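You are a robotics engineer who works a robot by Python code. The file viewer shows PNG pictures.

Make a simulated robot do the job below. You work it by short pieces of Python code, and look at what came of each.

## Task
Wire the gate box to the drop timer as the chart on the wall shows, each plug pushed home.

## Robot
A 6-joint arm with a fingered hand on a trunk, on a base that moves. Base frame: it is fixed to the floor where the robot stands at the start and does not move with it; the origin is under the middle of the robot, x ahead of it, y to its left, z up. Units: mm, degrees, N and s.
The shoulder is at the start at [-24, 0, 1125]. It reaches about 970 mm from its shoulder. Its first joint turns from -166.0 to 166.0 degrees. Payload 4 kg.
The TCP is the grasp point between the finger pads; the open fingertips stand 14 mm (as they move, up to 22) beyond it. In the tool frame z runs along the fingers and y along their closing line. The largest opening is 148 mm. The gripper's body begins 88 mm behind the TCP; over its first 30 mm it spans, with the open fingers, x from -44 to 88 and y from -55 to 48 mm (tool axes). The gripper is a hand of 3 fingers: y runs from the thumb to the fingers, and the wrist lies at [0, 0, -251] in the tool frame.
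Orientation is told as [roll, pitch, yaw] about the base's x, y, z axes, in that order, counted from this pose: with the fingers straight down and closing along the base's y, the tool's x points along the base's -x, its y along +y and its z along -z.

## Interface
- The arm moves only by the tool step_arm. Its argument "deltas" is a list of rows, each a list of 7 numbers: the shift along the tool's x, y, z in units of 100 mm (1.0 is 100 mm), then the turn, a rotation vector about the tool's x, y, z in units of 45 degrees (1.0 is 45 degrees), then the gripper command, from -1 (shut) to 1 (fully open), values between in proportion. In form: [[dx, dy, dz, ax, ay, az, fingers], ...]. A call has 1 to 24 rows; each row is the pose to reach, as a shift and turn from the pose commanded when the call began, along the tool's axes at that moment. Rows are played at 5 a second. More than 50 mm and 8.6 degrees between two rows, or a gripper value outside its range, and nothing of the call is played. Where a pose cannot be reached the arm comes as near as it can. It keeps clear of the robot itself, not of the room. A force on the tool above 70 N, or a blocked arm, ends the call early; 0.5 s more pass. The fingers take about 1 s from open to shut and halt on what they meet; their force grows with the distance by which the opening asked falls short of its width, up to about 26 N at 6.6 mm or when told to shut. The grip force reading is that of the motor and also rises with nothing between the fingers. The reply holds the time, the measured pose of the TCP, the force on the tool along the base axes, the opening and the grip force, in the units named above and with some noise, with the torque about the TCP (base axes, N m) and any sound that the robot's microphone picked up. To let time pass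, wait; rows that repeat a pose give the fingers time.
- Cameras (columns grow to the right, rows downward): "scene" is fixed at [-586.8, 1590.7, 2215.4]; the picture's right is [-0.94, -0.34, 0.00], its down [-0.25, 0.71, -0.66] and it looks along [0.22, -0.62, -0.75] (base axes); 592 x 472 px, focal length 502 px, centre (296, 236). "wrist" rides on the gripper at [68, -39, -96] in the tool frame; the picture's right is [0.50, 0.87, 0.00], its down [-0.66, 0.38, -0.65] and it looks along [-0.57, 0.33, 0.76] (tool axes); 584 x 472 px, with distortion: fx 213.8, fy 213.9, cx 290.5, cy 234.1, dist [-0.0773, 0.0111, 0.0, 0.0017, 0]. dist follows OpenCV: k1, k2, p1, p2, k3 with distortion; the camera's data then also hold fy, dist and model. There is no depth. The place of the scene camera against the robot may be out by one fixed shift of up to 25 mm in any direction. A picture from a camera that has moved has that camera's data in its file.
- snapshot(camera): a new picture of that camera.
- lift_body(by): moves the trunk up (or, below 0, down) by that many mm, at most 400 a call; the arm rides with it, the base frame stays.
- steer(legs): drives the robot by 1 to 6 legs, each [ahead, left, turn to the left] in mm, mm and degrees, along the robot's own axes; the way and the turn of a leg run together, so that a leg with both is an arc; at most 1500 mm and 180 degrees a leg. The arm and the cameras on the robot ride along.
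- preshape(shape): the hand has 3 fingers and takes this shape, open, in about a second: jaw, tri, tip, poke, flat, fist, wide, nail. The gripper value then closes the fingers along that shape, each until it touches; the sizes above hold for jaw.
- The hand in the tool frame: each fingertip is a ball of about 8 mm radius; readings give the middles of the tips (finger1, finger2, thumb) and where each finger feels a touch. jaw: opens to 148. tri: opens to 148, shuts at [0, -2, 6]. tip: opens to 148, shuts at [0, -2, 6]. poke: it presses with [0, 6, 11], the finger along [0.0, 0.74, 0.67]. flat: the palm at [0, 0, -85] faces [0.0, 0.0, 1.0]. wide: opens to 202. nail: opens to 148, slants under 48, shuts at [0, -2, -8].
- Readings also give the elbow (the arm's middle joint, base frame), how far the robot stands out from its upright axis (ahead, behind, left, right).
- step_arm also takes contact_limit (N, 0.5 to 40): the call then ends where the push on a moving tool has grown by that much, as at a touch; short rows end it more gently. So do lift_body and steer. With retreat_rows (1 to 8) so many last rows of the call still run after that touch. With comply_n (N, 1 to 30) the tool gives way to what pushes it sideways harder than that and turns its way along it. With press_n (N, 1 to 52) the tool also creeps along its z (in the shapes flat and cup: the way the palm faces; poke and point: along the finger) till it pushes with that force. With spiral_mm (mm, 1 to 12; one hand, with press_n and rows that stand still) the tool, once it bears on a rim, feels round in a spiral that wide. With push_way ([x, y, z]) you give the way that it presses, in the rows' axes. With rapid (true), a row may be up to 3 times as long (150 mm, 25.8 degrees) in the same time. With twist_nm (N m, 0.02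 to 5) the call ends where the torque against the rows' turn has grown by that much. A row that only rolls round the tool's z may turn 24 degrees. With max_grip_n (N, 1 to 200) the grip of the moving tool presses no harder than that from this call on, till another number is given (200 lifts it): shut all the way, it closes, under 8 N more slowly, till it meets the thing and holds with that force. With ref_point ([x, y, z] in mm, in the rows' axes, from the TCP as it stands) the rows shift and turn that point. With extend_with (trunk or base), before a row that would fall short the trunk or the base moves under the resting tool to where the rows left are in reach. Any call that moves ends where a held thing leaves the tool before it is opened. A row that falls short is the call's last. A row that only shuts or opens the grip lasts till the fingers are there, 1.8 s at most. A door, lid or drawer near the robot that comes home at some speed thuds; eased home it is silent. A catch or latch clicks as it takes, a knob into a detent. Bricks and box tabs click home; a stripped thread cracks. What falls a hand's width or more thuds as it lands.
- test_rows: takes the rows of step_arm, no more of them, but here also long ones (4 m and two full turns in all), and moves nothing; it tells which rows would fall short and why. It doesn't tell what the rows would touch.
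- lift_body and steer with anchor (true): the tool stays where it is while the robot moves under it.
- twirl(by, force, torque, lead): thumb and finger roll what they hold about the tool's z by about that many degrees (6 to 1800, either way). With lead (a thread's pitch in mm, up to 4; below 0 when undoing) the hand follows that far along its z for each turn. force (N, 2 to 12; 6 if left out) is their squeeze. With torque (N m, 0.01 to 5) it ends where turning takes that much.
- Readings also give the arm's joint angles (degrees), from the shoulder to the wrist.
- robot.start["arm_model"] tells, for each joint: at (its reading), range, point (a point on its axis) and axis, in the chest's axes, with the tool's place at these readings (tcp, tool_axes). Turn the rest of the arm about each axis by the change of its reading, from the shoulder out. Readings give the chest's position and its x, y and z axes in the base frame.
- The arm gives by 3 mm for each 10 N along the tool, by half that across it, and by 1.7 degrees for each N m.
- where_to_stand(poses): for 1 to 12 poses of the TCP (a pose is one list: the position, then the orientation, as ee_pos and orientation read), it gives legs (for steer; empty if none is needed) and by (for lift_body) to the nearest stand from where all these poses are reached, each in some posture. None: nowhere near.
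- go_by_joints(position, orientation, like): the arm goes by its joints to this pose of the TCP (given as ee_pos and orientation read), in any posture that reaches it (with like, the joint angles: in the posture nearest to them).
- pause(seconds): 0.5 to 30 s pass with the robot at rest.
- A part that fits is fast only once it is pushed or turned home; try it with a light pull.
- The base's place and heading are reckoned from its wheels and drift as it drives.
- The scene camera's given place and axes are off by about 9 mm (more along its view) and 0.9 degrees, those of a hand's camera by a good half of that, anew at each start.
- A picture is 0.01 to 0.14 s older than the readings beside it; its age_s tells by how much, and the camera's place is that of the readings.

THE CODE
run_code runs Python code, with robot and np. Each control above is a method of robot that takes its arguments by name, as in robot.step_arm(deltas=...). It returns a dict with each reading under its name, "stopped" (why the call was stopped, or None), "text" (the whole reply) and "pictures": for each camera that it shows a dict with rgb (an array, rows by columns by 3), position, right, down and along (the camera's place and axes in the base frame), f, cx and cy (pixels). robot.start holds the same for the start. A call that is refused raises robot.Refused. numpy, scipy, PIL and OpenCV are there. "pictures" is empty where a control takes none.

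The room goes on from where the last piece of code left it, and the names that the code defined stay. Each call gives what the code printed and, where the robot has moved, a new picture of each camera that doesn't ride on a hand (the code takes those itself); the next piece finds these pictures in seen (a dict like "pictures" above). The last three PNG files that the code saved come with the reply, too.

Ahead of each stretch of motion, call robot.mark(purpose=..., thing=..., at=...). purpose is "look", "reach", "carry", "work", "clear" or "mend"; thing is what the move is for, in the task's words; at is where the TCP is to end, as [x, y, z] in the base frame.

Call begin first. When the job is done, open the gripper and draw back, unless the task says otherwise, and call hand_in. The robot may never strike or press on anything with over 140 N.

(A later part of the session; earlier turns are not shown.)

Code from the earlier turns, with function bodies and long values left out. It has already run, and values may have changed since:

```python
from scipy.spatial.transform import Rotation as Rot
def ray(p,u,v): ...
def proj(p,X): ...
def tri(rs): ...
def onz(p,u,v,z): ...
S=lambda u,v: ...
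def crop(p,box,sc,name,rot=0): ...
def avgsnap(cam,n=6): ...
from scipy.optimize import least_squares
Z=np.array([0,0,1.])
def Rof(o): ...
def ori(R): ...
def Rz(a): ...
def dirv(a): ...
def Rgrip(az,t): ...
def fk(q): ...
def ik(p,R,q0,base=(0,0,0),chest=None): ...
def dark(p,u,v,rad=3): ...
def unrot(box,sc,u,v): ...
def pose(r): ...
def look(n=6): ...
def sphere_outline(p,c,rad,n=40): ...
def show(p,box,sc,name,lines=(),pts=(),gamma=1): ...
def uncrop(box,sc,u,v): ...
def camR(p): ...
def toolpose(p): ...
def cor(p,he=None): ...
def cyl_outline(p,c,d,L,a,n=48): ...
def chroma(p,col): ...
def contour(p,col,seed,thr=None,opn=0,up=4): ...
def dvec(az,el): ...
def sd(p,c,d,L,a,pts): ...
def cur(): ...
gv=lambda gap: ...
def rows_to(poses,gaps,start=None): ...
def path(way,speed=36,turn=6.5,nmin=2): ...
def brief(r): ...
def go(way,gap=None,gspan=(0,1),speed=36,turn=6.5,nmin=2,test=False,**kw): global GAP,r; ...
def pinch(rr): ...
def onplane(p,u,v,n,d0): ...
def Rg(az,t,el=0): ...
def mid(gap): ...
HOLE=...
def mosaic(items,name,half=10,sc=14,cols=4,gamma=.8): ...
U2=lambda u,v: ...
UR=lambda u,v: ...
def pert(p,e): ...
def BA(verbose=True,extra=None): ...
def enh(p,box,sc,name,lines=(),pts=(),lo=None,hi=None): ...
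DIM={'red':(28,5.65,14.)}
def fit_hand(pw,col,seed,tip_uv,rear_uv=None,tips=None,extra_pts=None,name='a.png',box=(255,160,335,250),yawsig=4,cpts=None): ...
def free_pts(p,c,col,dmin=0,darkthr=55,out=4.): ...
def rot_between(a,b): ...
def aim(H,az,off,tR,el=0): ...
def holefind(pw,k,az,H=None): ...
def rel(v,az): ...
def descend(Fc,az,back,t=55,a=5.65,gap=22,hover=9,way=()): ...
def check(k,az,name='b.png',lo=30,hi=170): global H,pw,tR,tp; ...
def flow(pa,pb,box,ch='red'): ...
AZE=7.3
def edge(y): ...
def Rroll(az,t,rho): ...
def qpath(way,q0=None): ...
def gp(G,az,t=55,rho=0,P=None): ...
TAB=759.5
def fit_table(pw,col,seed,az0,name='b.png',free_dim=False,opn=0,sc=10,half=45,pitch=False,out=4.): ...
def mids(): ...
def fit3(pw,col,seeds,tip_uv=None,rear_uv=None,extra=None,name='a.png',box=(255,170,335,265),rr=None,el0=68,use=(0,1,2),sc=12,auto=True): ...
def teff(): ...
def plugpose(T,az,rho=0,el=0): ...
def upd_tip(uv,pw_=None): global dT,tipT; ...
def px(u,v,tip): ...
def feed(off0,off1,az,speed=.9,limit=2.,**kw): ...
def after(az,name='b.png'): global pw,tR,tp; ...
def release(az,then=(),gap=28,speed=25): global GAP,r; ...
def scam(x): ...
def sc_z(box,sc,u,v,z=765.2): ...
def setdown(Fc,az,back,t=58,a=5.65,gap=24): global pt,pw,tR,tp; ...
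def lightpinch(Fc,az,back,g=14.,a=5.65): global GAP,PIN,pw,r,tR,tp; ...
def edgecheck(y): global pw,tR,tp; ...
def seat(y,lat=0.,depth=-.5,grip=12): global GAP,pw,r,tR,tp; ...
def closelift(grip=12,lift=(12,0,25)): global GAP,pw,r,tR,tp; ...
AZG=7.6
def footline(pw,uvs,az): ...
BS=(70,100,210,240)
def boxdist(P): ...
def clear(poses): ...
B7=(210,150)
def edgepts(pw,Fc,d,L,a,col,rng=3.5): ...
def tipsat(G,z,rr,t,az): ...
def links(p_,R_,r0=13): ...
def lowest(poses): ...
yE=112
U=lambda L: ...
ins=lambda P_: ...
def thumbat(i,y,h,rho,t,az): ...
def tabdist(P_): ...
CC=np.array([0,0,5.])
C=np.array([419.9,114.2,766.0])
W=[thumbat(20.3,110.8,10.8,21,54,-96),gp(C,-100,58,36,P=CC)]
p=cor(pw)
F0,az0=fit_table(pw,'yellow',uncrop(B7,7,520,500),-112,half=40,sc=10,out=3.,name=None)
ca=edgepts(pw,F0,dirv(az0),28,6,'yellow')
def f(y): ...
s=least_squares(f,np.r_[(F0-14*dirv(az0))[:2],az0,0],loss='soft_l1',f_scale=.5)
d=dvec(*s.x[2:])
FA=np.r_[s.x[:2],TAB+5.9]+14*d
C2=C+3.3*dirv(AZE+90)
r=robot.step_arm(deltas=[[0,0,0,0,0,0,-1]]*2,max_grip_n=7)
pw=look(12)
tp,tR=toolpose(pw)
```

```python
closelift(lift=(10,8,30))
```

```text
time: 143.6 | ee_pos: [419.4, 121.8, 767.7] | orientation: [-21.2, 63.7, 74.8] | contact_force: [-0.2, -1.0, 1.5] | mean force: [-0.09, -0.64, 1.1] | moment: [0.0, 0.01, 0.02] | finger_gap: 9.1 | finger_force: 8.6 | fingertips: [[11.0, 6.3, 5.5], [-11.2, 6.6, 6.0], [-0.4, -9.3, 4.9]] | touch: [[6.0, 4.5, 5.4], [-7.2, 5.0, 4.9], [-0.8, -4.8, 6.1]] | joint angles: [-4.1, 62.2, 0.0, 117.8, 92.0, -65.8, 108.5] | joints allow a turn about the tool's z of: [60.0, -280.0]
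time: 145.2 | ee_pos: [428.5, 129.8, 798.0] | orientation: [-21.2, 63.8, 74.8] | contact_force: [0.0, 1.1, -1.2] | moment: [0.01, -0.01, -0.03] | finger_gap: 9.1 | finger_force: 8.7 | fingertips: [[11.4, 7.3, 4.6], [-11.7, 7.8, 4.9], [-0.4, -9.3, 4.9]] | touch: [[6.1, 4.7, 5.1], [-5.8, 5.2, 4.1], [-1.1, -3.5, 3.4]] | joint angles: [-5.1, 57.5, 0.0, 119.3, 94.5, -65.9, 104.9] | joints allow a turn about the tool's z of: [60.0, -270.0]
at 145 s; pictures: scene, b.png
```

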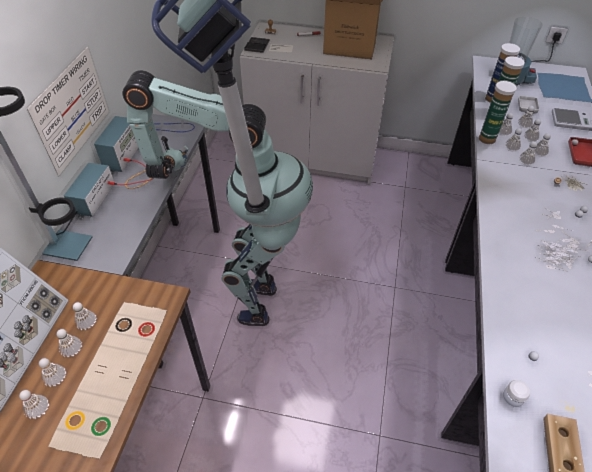

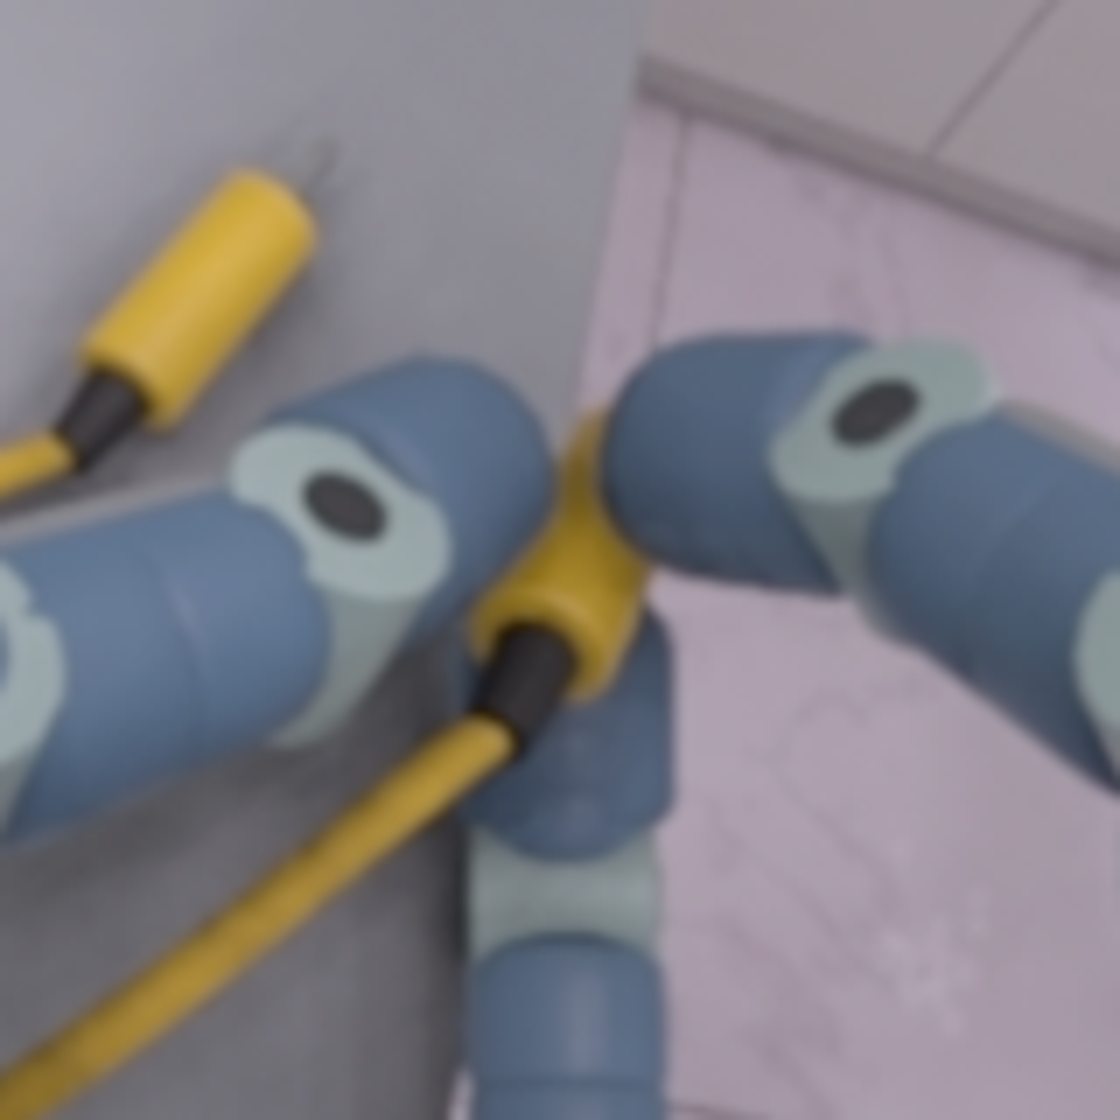

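```python
pw=look(20);tp,tR=toolpose(pw);enh(pw,(265,195,315,265),16,'b.png',lo=20,hi=190)
tipT,dT=fit3(pw,'yellow',[uncrop(B7,7,570,560)],box=(255,180,335,275))
print(tipT,dT)
```

```text
x [ 9.8   8.49 23.7  55.45  0.    5.74] sig [1358.41  783.47 2274.29    8.11    4.7     0.54] tips behind front [15.28 26.24 25.54] res [-0.81 -1.62 -2.44  0.34 -0.12 -0.51 -0.33]
[16.68 12.46 35.23] [0.49 0.28 0.82]
at 145 s; pictures: b.png, a.png
```

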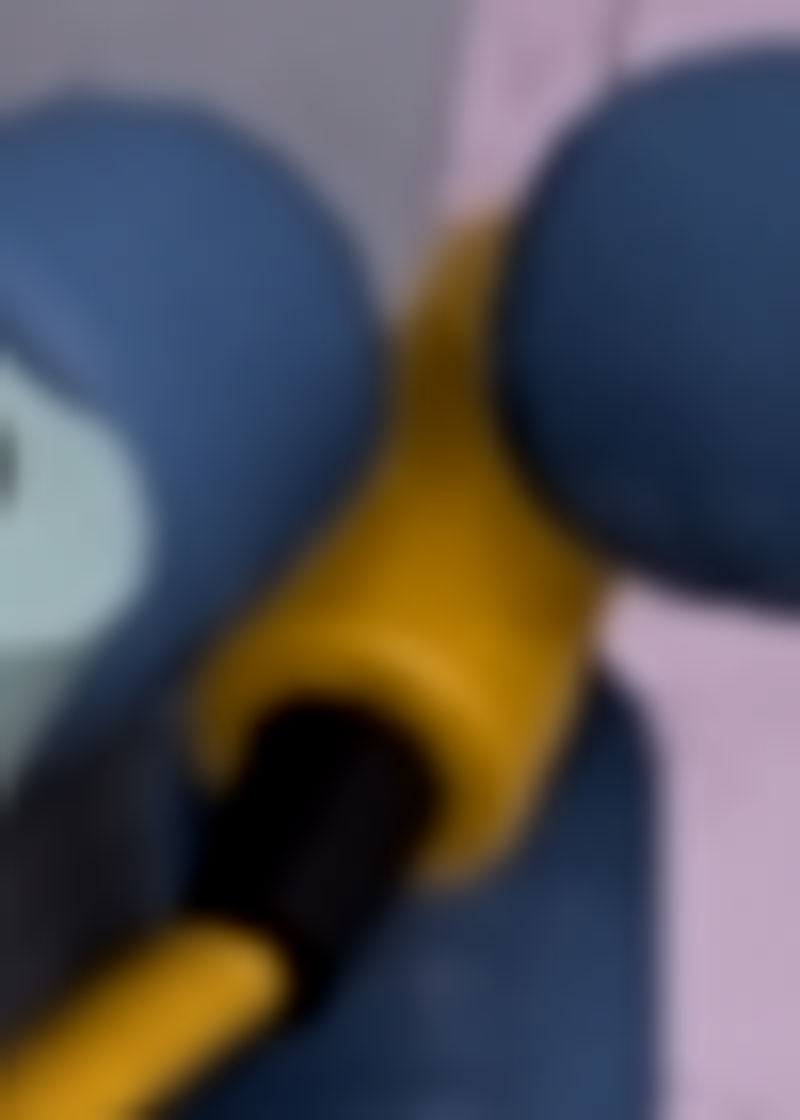

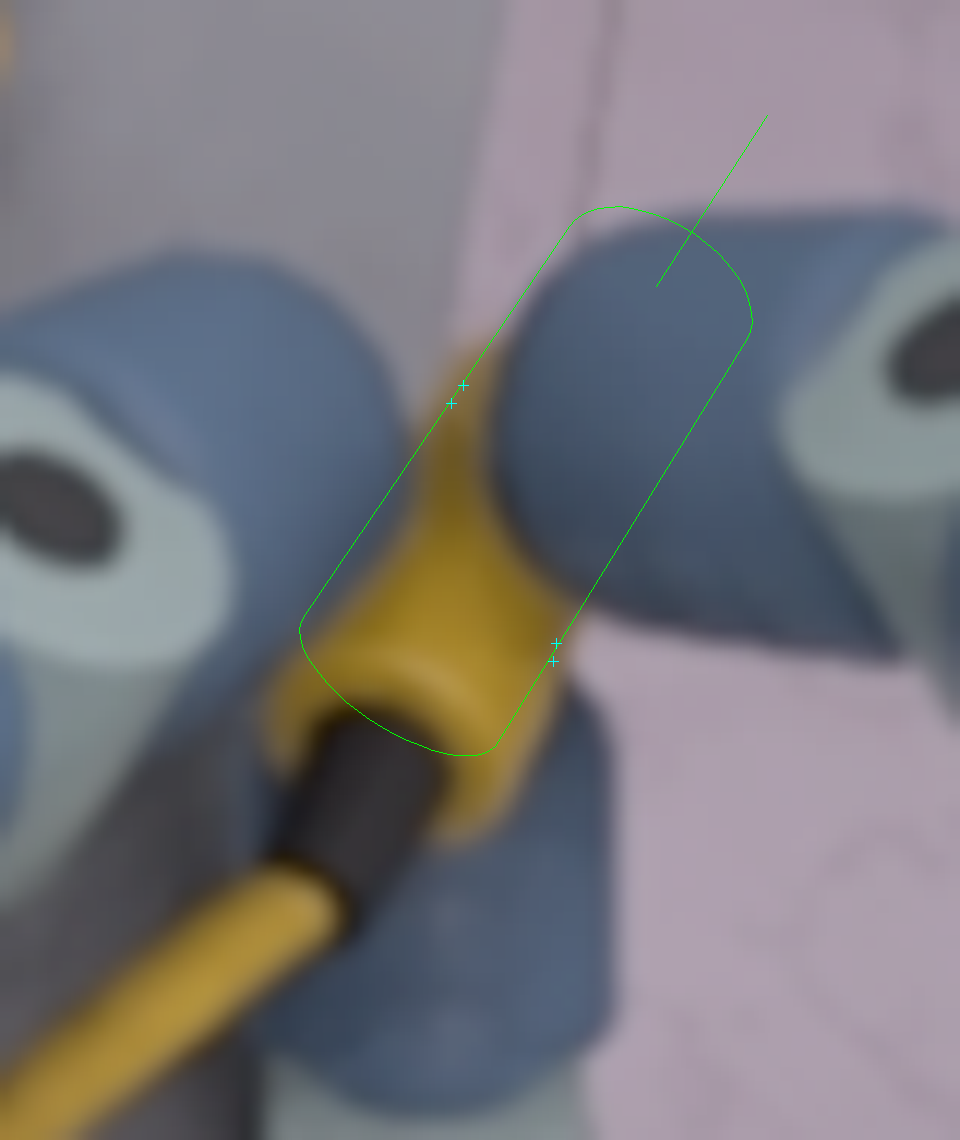

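```python
def circ(p,Cc,d,rad,N=180):
    e1=np.cross(d,[.3,.2,.9]);e1/=np.linalg.norm(e1);e2=np.cross(d,e1);t=np.linspace(0,2*np.pi,N)[:,None];return proj(p,Cc+rad*(np.cos(t)*e1+np.sin(t)*e2))
def dcurve(c,q):
    A,B=c[:-1],c[1:];AB=B-A;t=np.clip(((q[:,None]-A)*AB).sum(2)/(AB*AB).sum(1),0,1);return np.linalg.norm(q[:,None]-A-t[...,None]*AB,axis=2).min(1)
def fit4(pw,out,rim=None,tip=None,rend=None,x0=None,name='a.png',box=(255,180,335,275),L=27.7,a=5.9,PL=14.,RL=10.,rr=None,wt=1):
    p=cor(pw);tp,tR=toolpose(pw);T=np.array((rr or r)['fingertips'])
    def geo(x): d=np.array([x[3],x[4],1.]);return x[:3],d/np.linalg.norm(d)
    def f(x):
        Ft,dt=geo(x);Fc,d=tp+tR@Ft,tR@dt;res=[sd(p,Fc-L/2*d,d,L,a,out)/.4]
        if rim is not None: res.append(dcurve(circ(p,Fc-L*d,d,a-.3),rim)/.7)
        if tip is not None: res.append((proj(p,Fc+PL*d)[0]-tip)/.4)
        if rend is not None: res.append((proj(p,Fc-(L+x[6])*d)[0]-rend)/.8)
        res.append([wt*(np.linalg.norm(np.cross(T[i]-Ft,dt))-a-x[5])/.8 for i in range(3)]+[(x[5]-5.8)/.8,(x[6]-RL)/1.]);return np.concatenate(res)
    s=least_squares(f,np.r_[x0 if x0 is not None else [3,4,22,.2,.2],5.8,RL],loss='soft_l1',f_scale=2);x=s.x;Ft,dt=geo(x)
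    print('x',x,'sig',np.sqrt(np.diag(np.linalg.inv(s.jac.T@s.jac))),'tips behind front',(Ft-T)@dt,'res',s.fun.round(1))
    Fc,d=tp+tR@Ft,tR@dt
    show(pw,box,12,name,[cyl_outline(p,Fc-L/2*d,d,L,a)[0],circ(p,Fc-L*d,d,a),proj(p,np.array([Fc-(L+x[6])*d,Fc+PL*d]))],pts=out,gamma=.7)
    return Ft+PL*dt,dt
bx=(265,195);U=lambda L:np.array([uncrop(bx,16,*q) for q in L])
out=U([(405,320),(430,265),(465,222),(505,203),(614,585),(598,640),(576,705),(549,775),(521,840),(490,876),(445,890),(190,720),(198,675),(203,775)])
tipT,dT=fit4(pw,out,U([(290,625),(350,622),(430,650),(492,718)]),None,U([(255,965)])[0]);print(tipT,dT,teff())
```

```text
x [ 2.27  5.64 17.8   0.11  0.28  5.96 10.37] sig [0.54 0.32 0.76 0.02 0.01 0.49 0.53] tips behind front [11.25 13.22 16.64] res [-0.6  0.1  0.4  0.6 -0.8  0.1  0.7  0.9  0.8  1.   0.   0.6  1.3  0.3  0.5  0.7  0.6  0.3  0.6  0.1 -0.4  2.5 -1.1  0.2  0.4]
[ 3.72  9.4  31.21] [0.1  0.27 0.96] 76.85067608566823
at 145 s; pictures: a.png
```

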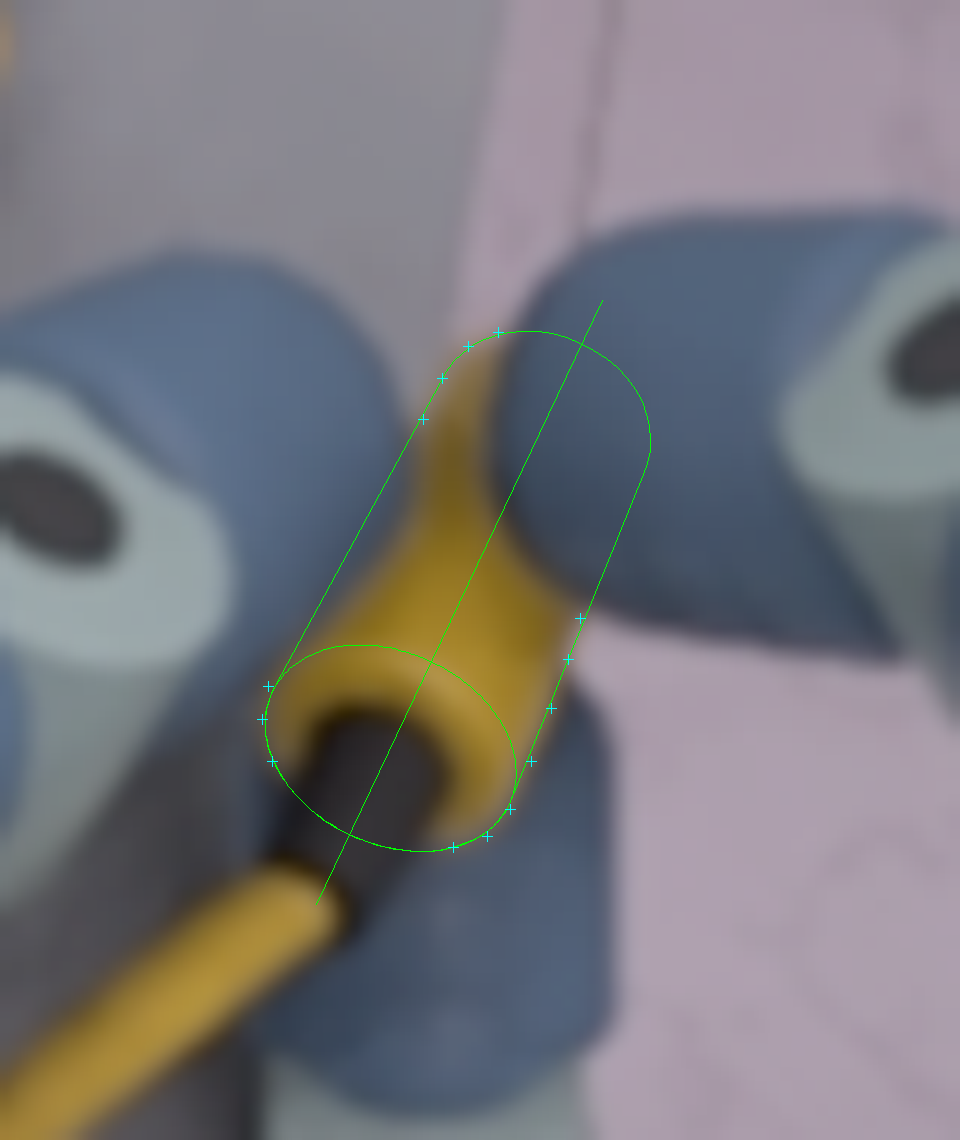

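```python
DIM['yellow']=(27.7,5.9,14.)
n,l=dirv(AZG),dirv(AZG+90);H=np.array(HOLE['CLAMP'],float)
W=[plugpose([440,190,822],-80,22),plugpose([490,370,838],-32,6),plugpose(H-60*n-18*l+22*Z,0,0),plugpose(H-22*n+5*Z,AZG,0)]
ps=go(W,speed=32,turn=7,test=True)
def low(poses):
    for p_,R_ in poses:
        Lk=links(p_,R_,12);box=np.array([[x_,y_,-88] for x_ in(-44,44) for y_ in(-48,48)])@R_.T+p_
        print((p_+R_@tipT).round(),'links',(Lk[:,2]-TAB-[8,9,11]*2).min().round(),'box',(box[:,2].min()-TAB).round(),'wrist',(p_+R_@[0,0,-251]).round(),'cam',(p_+R_@[68,-39,-96]).round())
low(ps);print(cur()[1]@dT)
```

```text
21 every row is in reach
fingertips at the last pose, as now bent (base frame): [[558.0, 515.0, 816.0], [558.0, 503.0, 796.0], [552.0, 522.0, 798.0]]
[424. 109. 790.] links 6.0 box 28.0 wrist [389. 368. 897.] cam [446. 204. 904.]
[427. 125. 798.] links 9.0 box 30.0 wrist [378. 388. 888.] cam [447. 229. 905.]
[430. 142. 806.] links 13.0 box 32.0 wrist [365. 407. 880.] cam [446. 255. 904.]
[433. 160. 813.] links 16.0 box 31.0 wrist [353. 424. 872.] cam [446. 280. 902.]
[437. 178. 819.] links 19.0 box 28.0 wrist [340. 439. 863.] cam [444. 305. 899.]
[442. 197. 823.] links 23.0 box 25.0 wrist [324. 452. 859.] cam [441. 329. 897.]
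[447. 218. 827.] links 26.0 box 27.0 wrist [305. 459. 861.] cam [435. 350. 898.]
[453. 239. 830.] links 30.0 box 28.0 wrist [288. 465. 864.] cam [429. 371. 899.]
[459. 261. 832.] links 34.0 box 30.0 wrist [272. 470. 867.] cam [423. 391. 900.]
[465. 284. 835.] links 38.0 box 32.0 wrist [259. 473. 871.] cam [418. 411. 901.]
[472. 307. 836.] links 42.0 box 33.0 wrist [248. 475. 876.] cam [414. 430. 902.]
[478. 330. 838.] links 45.0 box 35.0 wrist [240. 475. 881.] cam [410. 448. 902.]
[485. 354. 838.] links 47.0 box 37.0 wrist [234. 474. 886.] cam [407. 465. 903.]
[492. 377. 838.] links 49.0 box 38.0 wrist [231. 472. 889.] cam [404. 481. 902.]
[501. 402. 837.] links 49.0 box 36.0 wrist [231. 470. 888.] cam [402. 497. 899.]
[511. 428. 834.] links 47.0 box 33.0 wrist [236. 467. 886.] cam [403. 513. 895.]
[522. 453. 830.] links 43.0 box 28.0 wrist [245. 464. 883.] cam [406. 528. 890.]
[535. 477. 825.] links 39.0 box 23.0 wrist [259. 459. 879.] cam [412. 540. 885.]
[550. 497. 819.] links 35.0 box 18.0 wrist [277. 451. 875.] cam [421. 547. 878.]
[572. 512. 808.] links 24.0 box 8.0 wrist [304. 443. 865.] cam [439. 551. 868.]
[584. 518. 802.] links 18.0 box 2.0 wrist [319. 438. 859.] cam [450. 552. 862.]
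[-0.15 -0.93 -0.35]
at 145 s; pictures: scene
```

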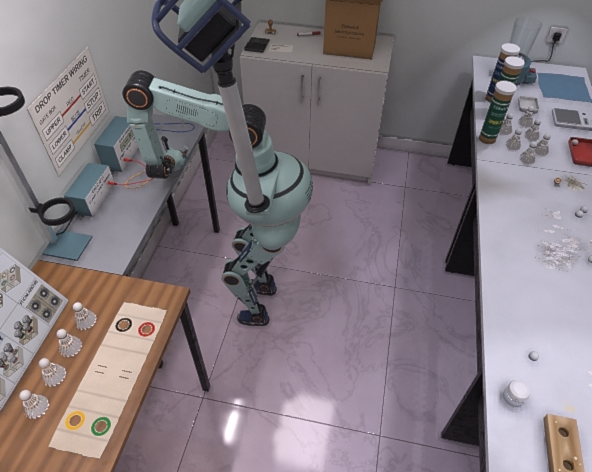

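```python
W[-1]=plugpose(H-22*n+6*Z,AZG,0)
robot.mark(purpose='carry',thing='yellow lead plug to CLAMP',at=list(W[-1][0]))
go(W,speed=30,turn=7)
pw=look(16);tp,tR=toolpose(pw);p=cor(pw)
show(pw,(0,0,584,472),2,'a.png',pts=[proj(p,H)[0]],gamma=.8);enh(pw,(265,165,335,265),11,'b.png',lo=20,hi=190,pts=[proj(p,H)[0]])
sc=avgsnap('scene');crop(sc,BS,7,'c.png')
```

```text
time: 150.0 | ee_pos: [548.8, 514.1, 804.1] | orientation: [65.0, 57.4, -93.5] | contact_force: [0.0, -0.1, 0.3] | moment: [-0.01, 0.05, 0.0] | finger_gap: 9.0 | finger_force: 8.6 | fingertips: [[11.4, 7.3, 4.6], [-10.3, 7.9, 4.8], [-0.4, -9.3, 4.9]] | touch: [[6.1, 5.5, 6.4], [-6.3, 4.8, 5.2], [0.4, -2.9, 4.2]] | joint angles: [-21.0, 64.5, 0.0, 121.2, 12.7, -89.9, 60.0] | joints allow a turn about the tool's z of: [110.0, -230.0]
at 150 s; pictures: scene, a.png, b.png, c.png
```

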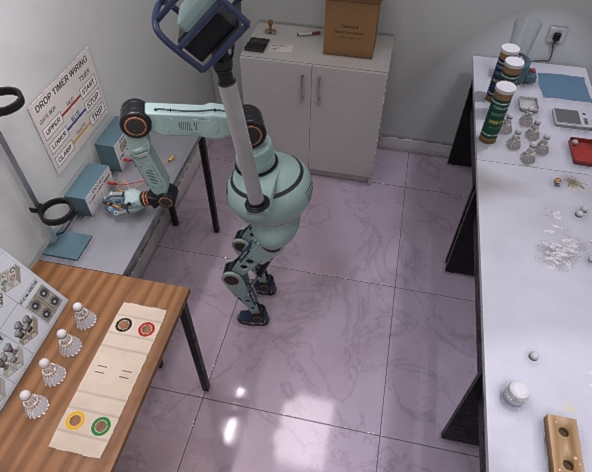

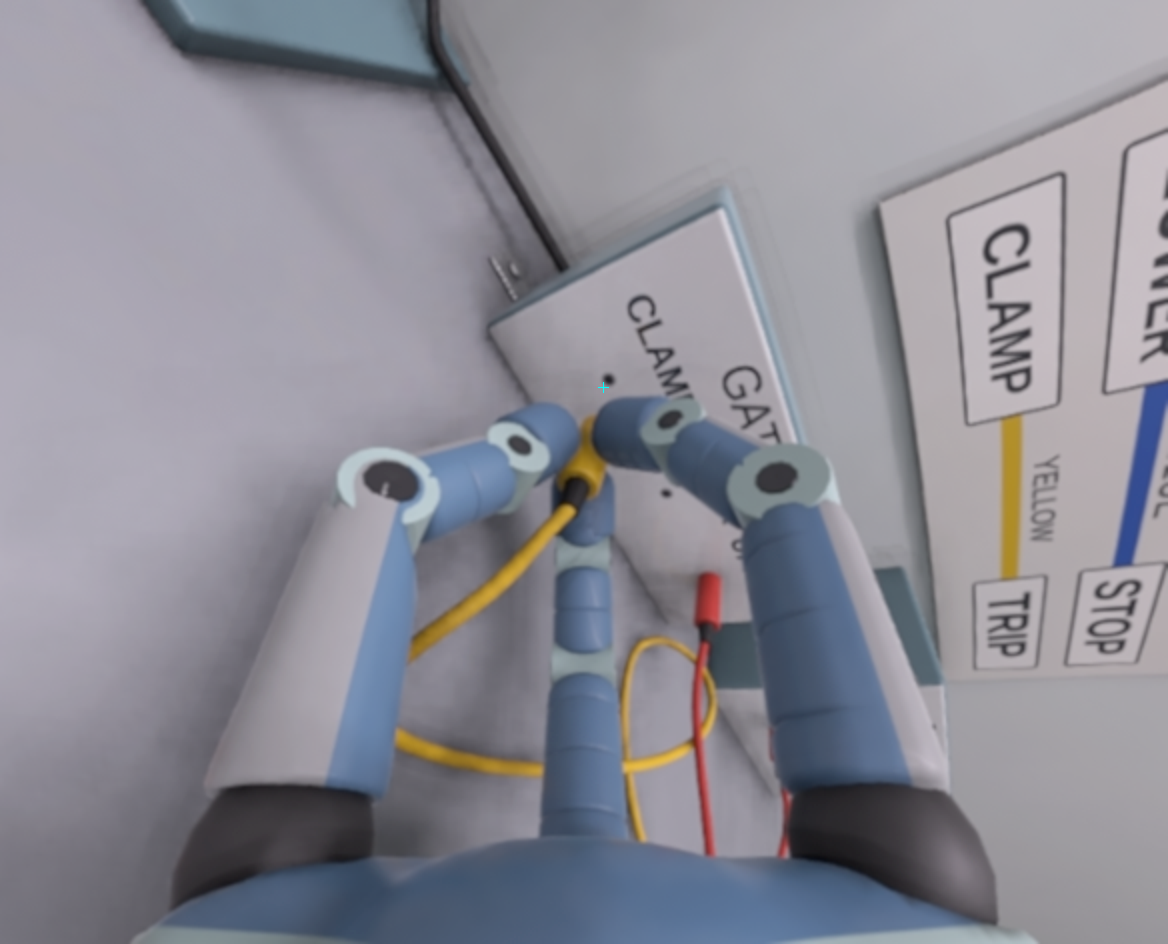

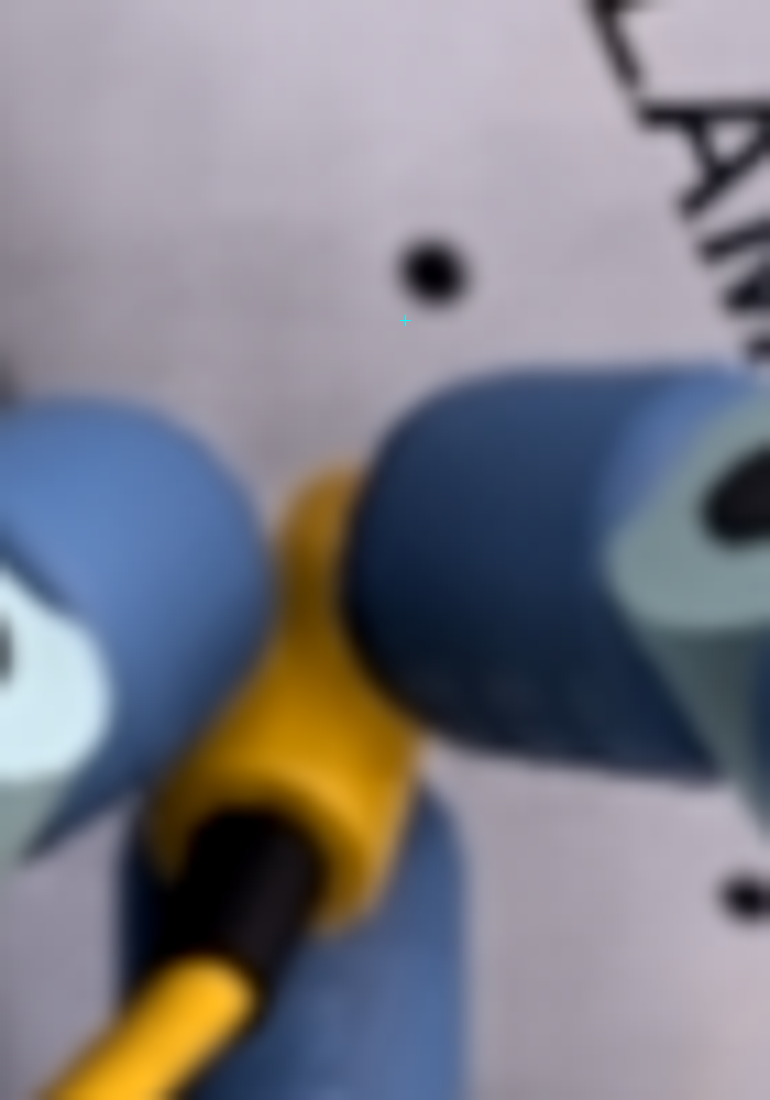

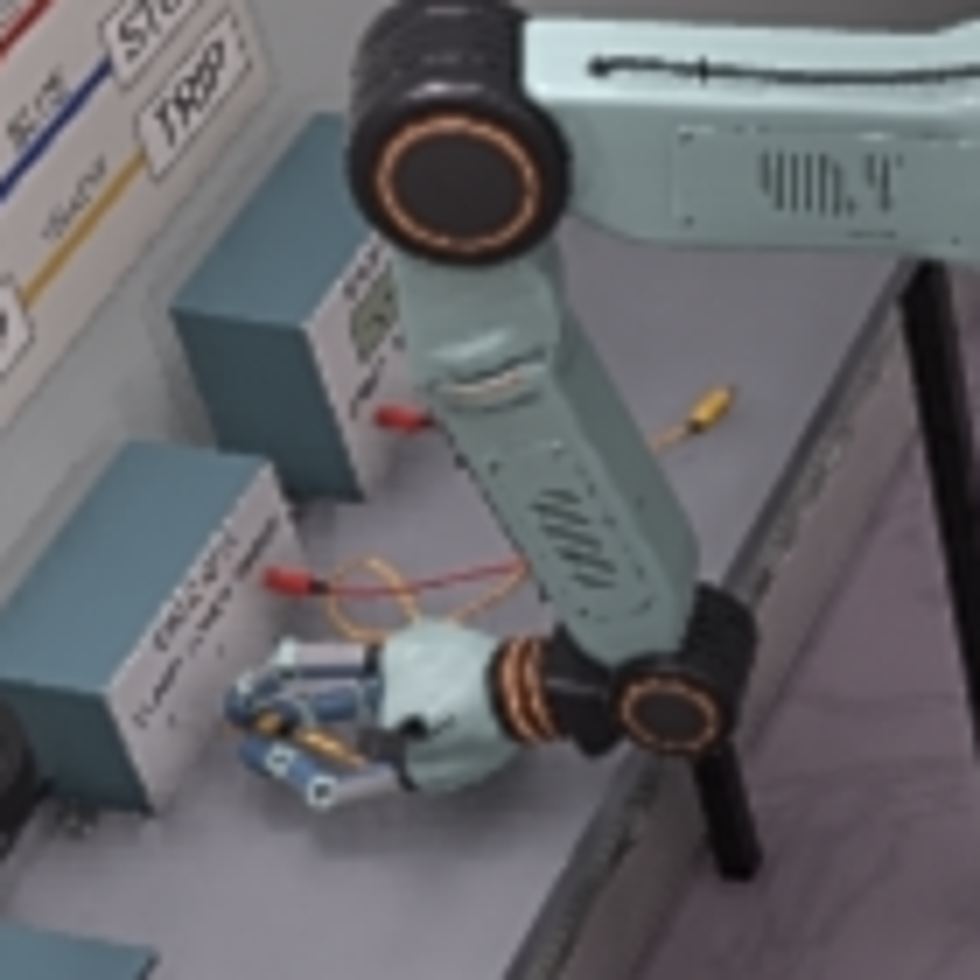

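```python
Hc,uvc=holefind(pw,'CLAMP',AZG);Hl,uvl=holefind(pw,'LOWER',AZG)
print(Hc,uvc,Hl,uvl,np.linalg.norm(Hc-Hl),proj(p,HOLE['LOWER']),p['position'])
enh(pw,(235,150,345,320),6,'c.png',lo=60,hi=200,pts=[uvc,uvl])
enh(pw,(265,195,315,265),16,'b.png',lo=20,hi=190)
```

```text
[605.15 523.37 800.77] [303.9  189.41] [613.2  464.87 801.77] [333.32 245.55] 59.064641580686484 [[330.01 249.14]] [449.73 553.25 865.57]
at 150 s; pictures: c.png, b.png
```

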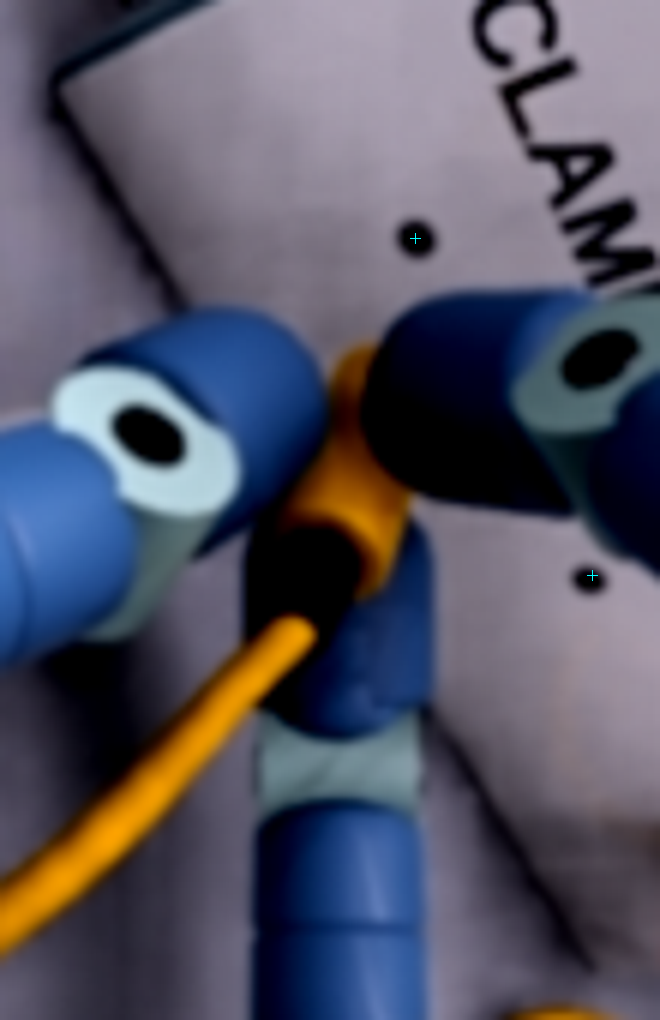

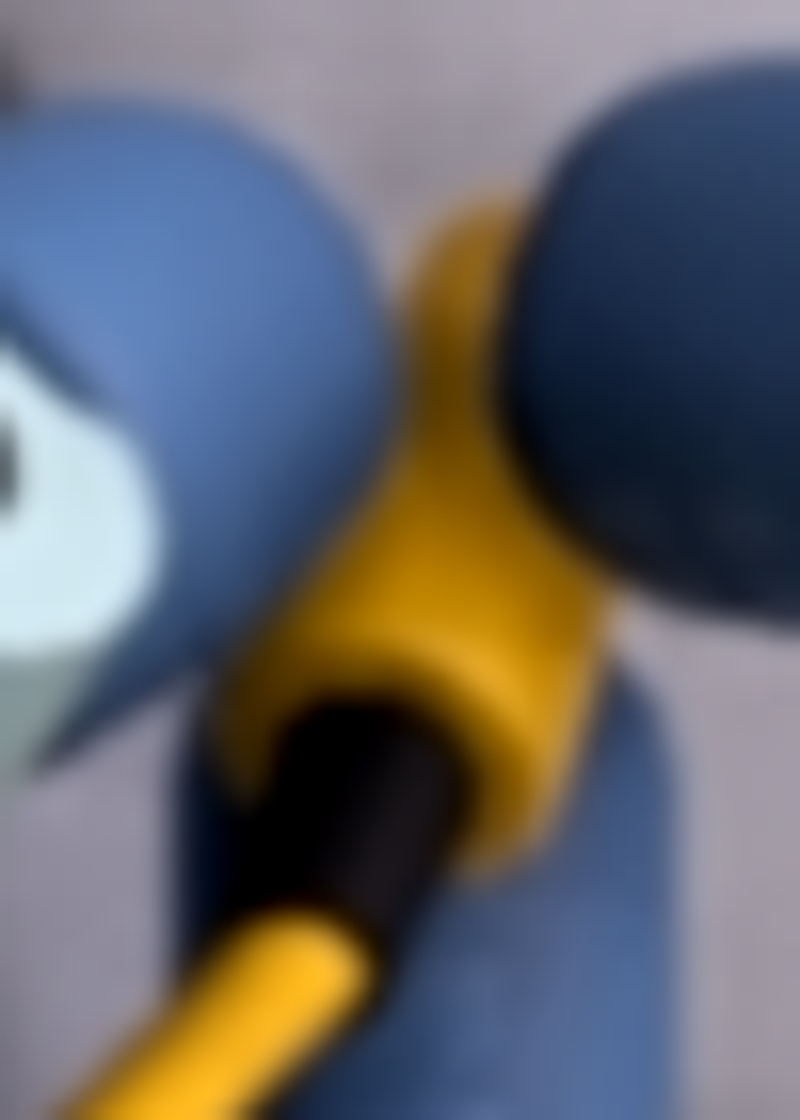

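```python
bx=(265,195);U=lambda L:np.array([uncrop(bx,16,*q) for q in L])
out=U([(400,310),(415,258),(450,212),(490,197),(525,203),(622,600),(610,650),(592,715),(570,785),(547,845),(515,872),(475,880),(212,730),(220,685),(228,780)])
tipT2,dT2=fit4(pw,out,U([(310,635),(375,625),(455,652),(520,718)]),None,U([(325,960)])[0]);print(tipT2,dT2,'world',tR@dT2,n)
bx2=(235,150);V=lambda L:np.array([uncrop(bx2,6,*q) for q in L])
footline(pw,V([(80,135),(110,185),(140,240),(168,285),(455,745),(500,815),(545,885),(580,945)]),AZG);print(H@n)
uvl=np.array(dark(pw,333,246,rad=3));print(uvl)
for dd in(0,1,2,3,4):
    A_,B_=[onplane(p,*q,n,H@n+dd) for q in(uvc,uvl)];F_=onplane(p,*V([(140,240)])[0],n,H@n+dd);print(dd,A_,B_,np.linalg.norm(A_-B_).round(2),'foot z',F_[2].round(1))
```

```text
x [ 2.21  5.04 17.92  0.08  0.23  5.84  9.77] sig [0.48 0.31 0.74 0.02 0.01 0.44 0.53] tips behind front [11.75 13.1  16.01] res [-0.8  0.3  1.1  0.7 -1.1  0.2  0.6  0.9  0.7  0.8  0.4 -1.2  1.2  1.6  0.3  0.1  0.5  0.1  0.8 -0.6 -0.1 -0.5  1.4 -0.7  0.  -0.2]
[ 3.29  8.11 31.54] [0.08 0.22 0.97] world [ 0.99  0.16 -0.05] [0.99 0.13 0.  ]
foot d [674.46 674.39 674.83 674.68 675.59 674.89 675.75 675.87] az 7.985342222691732
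669.0485376110546
[332.69 246.27]
0 [605.15 523.37 800.77] [613.02 464.38 801.01] 59.51 foot z 763.4
1 [606.18 523.17 800.34] [614.1  463.79 800.58] 59.91 foot z 762.8
2 [607.22 522.97 799.9 ] [615.19 463.2  800.15] 60.31 foot z 762.1
3 [608.25 522.77 799.47] [616.28 462.6  799.72] 60.7 foot z 761.4
4 [609.29 522.57 799.04] [617.37 462.01 799.29] 61.1 foot z 760.7
at 150 s; pictures: a.png
```

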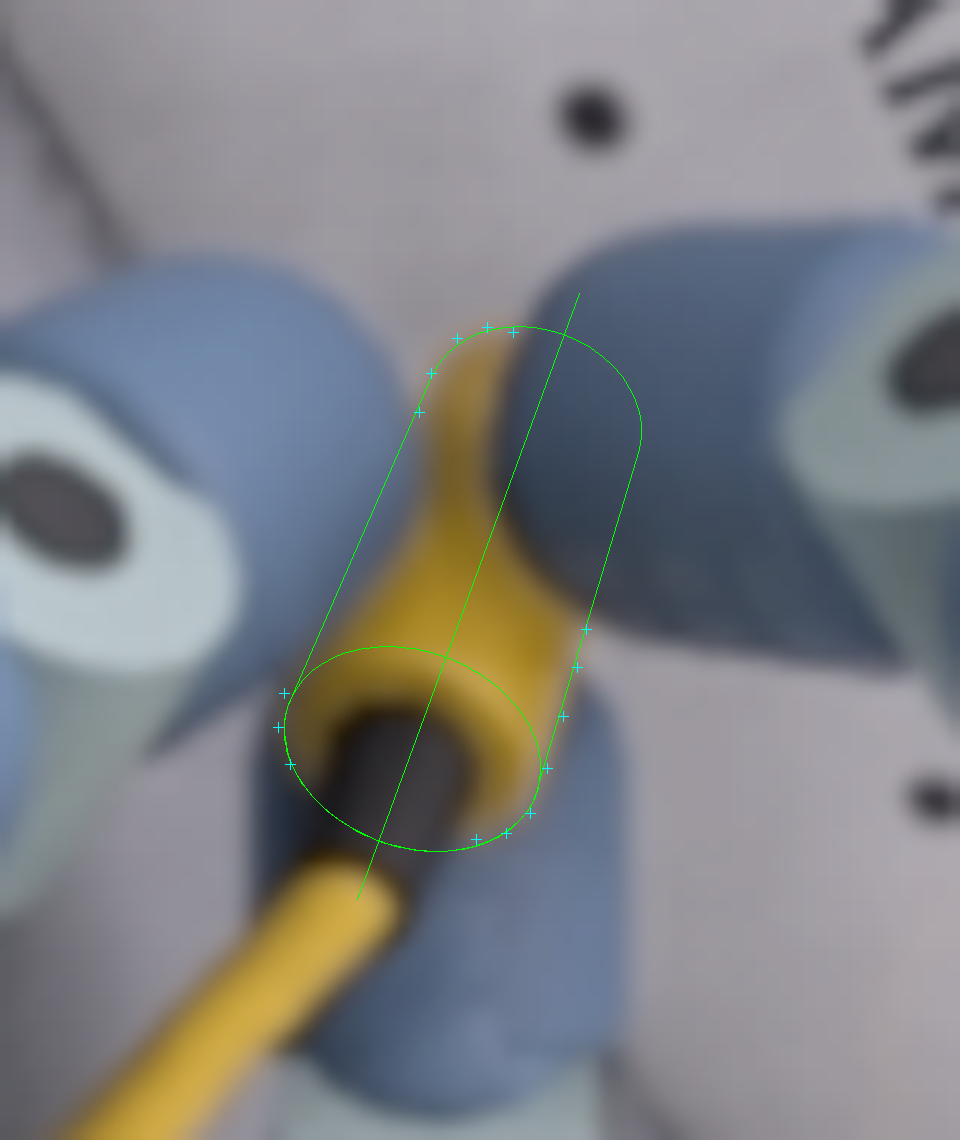

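```python
tipT,dT=tipT2,dT2
HOLE['CLAMP']=onplane(p,*uvc,n,H@n+1.3);H=HOLE['CLAMP'].copy()
robot.mark(purpose='work',thing='yellow plug into CLAMP',at=list(aim(H,AZG,-14,tR,el=-2.5)[0]))
go([aim(H,AZG,12,tR,el=-2.5)],speed=3.5,nmin=3,contact_limit=3)
check('CLAMP',AZG,lo=20,hi=190)
```

```text
time: 151.5 | ee_pos: [563.4, 516.9, 800.5] | orientation: [65.5, 57.5, -94.6] | contact_force: [-0.1, -0.2, 0.1] | moment: [0.03, 0.0, -0.02] | finger_gap: 8.0 | finger_force: 8.0 | fingertips: [[11.4, 7.3, 4.6], [-11.3, 7.2, 5.8], [0.7, -8.9, 6.1]] | touch: [[5.6, 4.2, 5.5], [-5.8, 5.5, 4.8], [0.2, -4.4, 3.8]] | joint angles: [-21.3, 65.3, 0.0, 118.1, 14.5, -87.9, 59.8] | joints allow a turn about the tool's z of: [110.0, -230.0]
hole [606.99 519.35 798.31] [305.31 198.21] tip-hole [-11.9    1.52   1.67] tip px [302.83 204.  ]
at 151 s; pictures: scene, b.png
```

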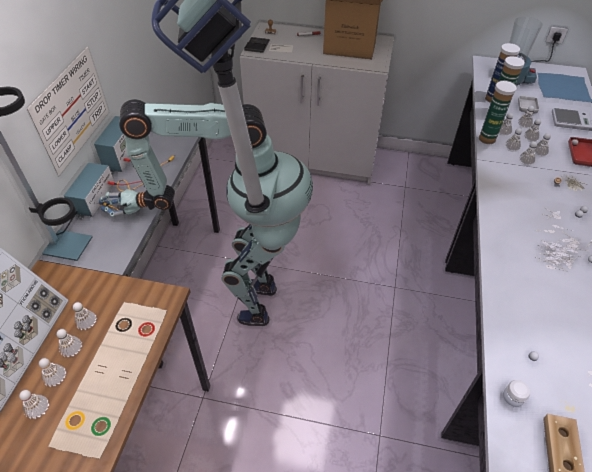

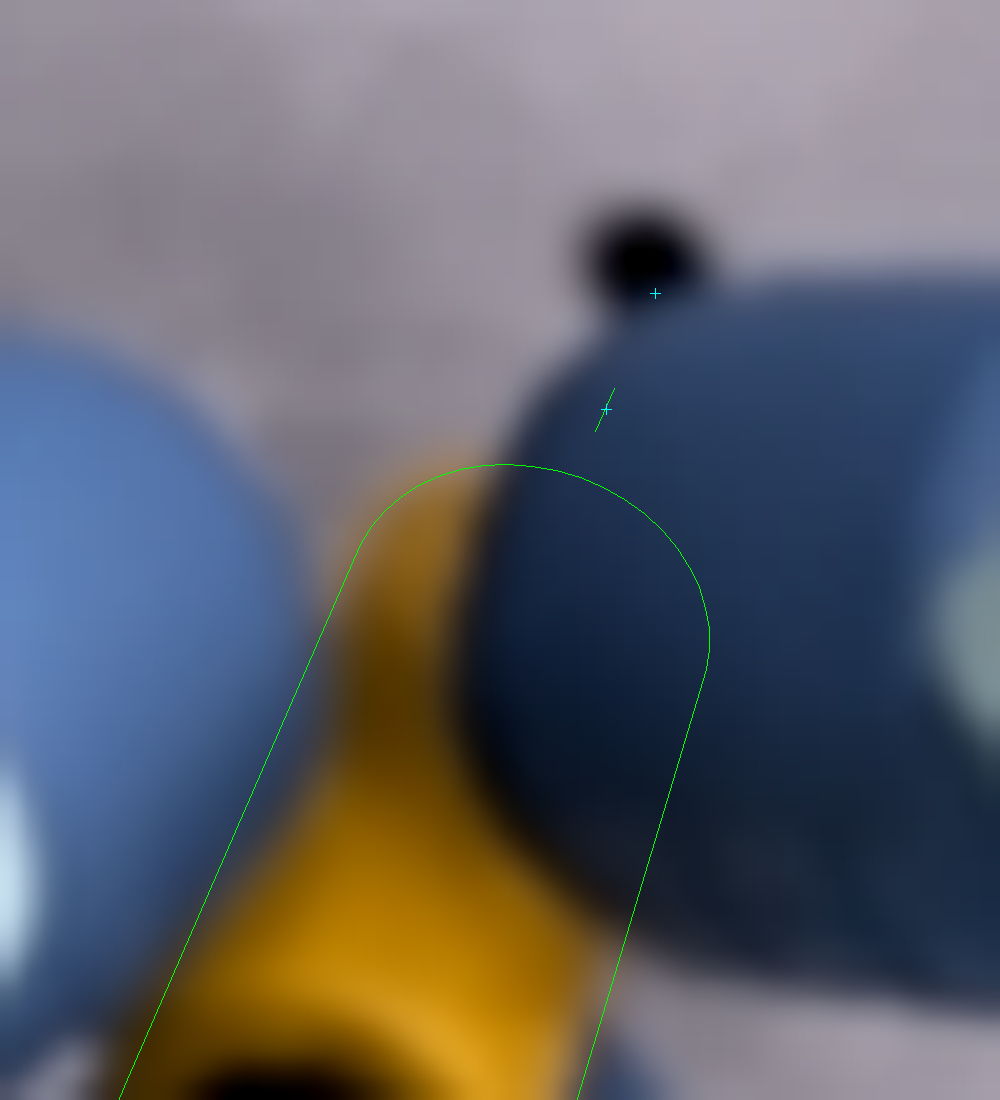

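```python
p=cor(pw);uvc=uncrop((273,184),20,644,263);d0=HOLE['CLAMP']@n
uvl=proj(p,HOLE['CLAMP']-60*l)[0];print(uvl);uvl=np.array(dark(pw,*np.round(uvl).astype(int),rad=3));print(uvl)
T=tp+tR@tipT
for dd in(-1,0,1,2):
    A_,B_=[onplane(p,*q,n,d0+dd) for q in(uvc,uvl)];print(dd,A_,B_,np.linalg.norm(A_-B_).round(2),rel(T-A_,AZG))
enh(pw,(235,150,360,320),6,'c.png',lo=60,hi=200,pts=[uvc,uvl]);print(tp,cur()[0],np.degrees(Rot.from_matrix(cur()[1]@tR.T).as_rotvec()))
```

```text
[335.88 252.44]
[335.49 255.68]
-1 [605.78 520.91 798.91] [613.78 460.92 798.95] 60.52 [-10.9   -0.19   1.07]
0 [606.82 520.64 798.46] [614.88 460.2  798.5 ] 60.97 [-11.9    0.22   1.52]
1 [607.87 520.37 798.01] [615.99 459.49 798.06] 61.42 [-12.9    0.63   1.96]
2 [608.91 520.09 797.56] [617.09 458.78 797.61] 61.86 [-13.9    1.03   2.41]
[562.51 515.35 800.28] [562.51 515.35 800.28] [-0. -0. -0.]
at 151 s; pictures: c.png
```

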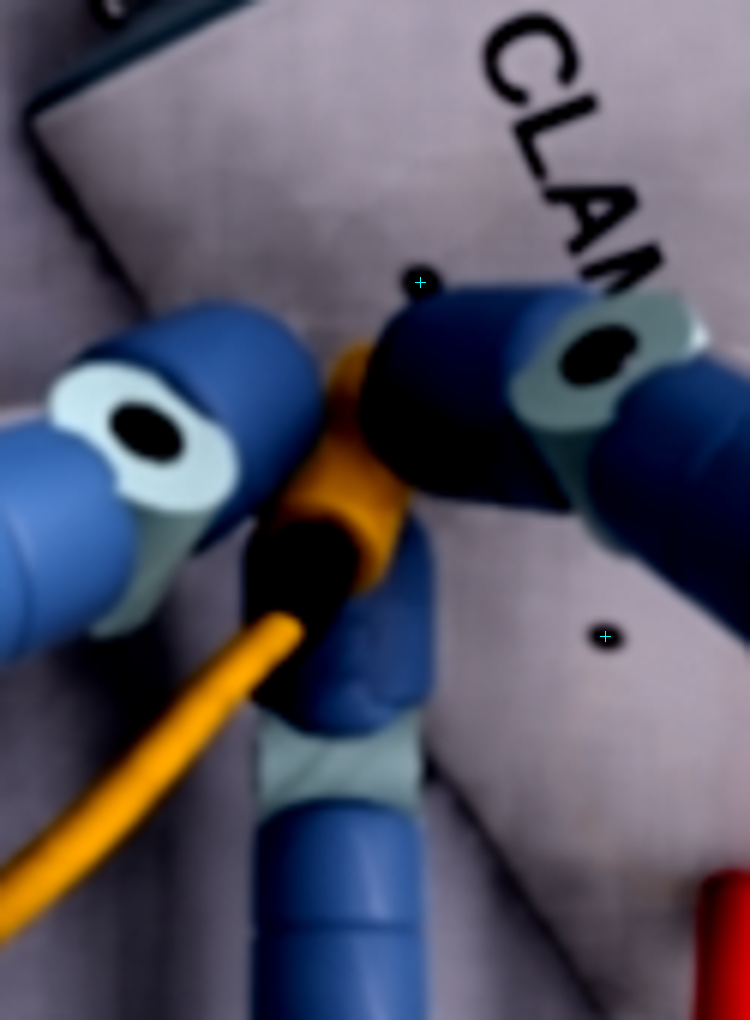

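```python
H=onplane(p,*uvc,n,d0-1)
feed(4,None,AZG,speed=2.5,limit=3)
feed(1.5,-6,AZG,speed=1.2,limit=3)
after(AZG)
```

```text
time: 152.5 | ee_pos: [570.8, 519.4, 797.6] | orientation: [65.6, 57.5, -94.6] | contact_force: [-0.9, 0.1, 0.4] | moment: [0.0, -0.02, 0.0] | finger_gap: 8.0 | finger_force: 8.5 | fingertips: [[11.4, 7.3, 4.6], [-11.3, 7.2, 5.8], [0.7, -8.9, 6.1]] | touch: [[6.3, 5.4, 6.2], [-5.4, 5.1, 4.9], [0.3, -4.5, 3.6]] | joint angles: [-21.0, 65.4, 0.0, 116.9, 14.2, -86.9, 59.5] | joints allow a turn about the tool's z of: [110.0, -230.0]
time: 154.2 | ee_pos: [572.2, 515.7, 800.3] | orientation: [65.5, 57.5, -94.6] | contact_force: [-1.0, -1.1, -0.5] | moment: [0.0, 0.02, 0.03] | finger_gap: 8.8 | finger_force: 10.3 | fingertips: [[9.8, 7.5, 5.3], [-11.3, 7.2, 5.8], [0.2, -9.5, 5.0]] | touch: [[5.2, 5.4, 5.8], [-6.2, 4.7, 5.1], [0.1, -4.3, 3.9]] | joint angles: [-20.5, 65.4, 0.0, 116.8, 13.8, -86.8, 59.5] | joints allow a turn about the tool's z of: [110.0, -230.0] | stopped in row 6: the force on the tool changed by as much as was asked; the commanded pose now lies on the row's line, as far along as the tool got
tip-hole [-1.38 -0.47 -0.33]
at 154 s; pictures: scene, b.png
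```

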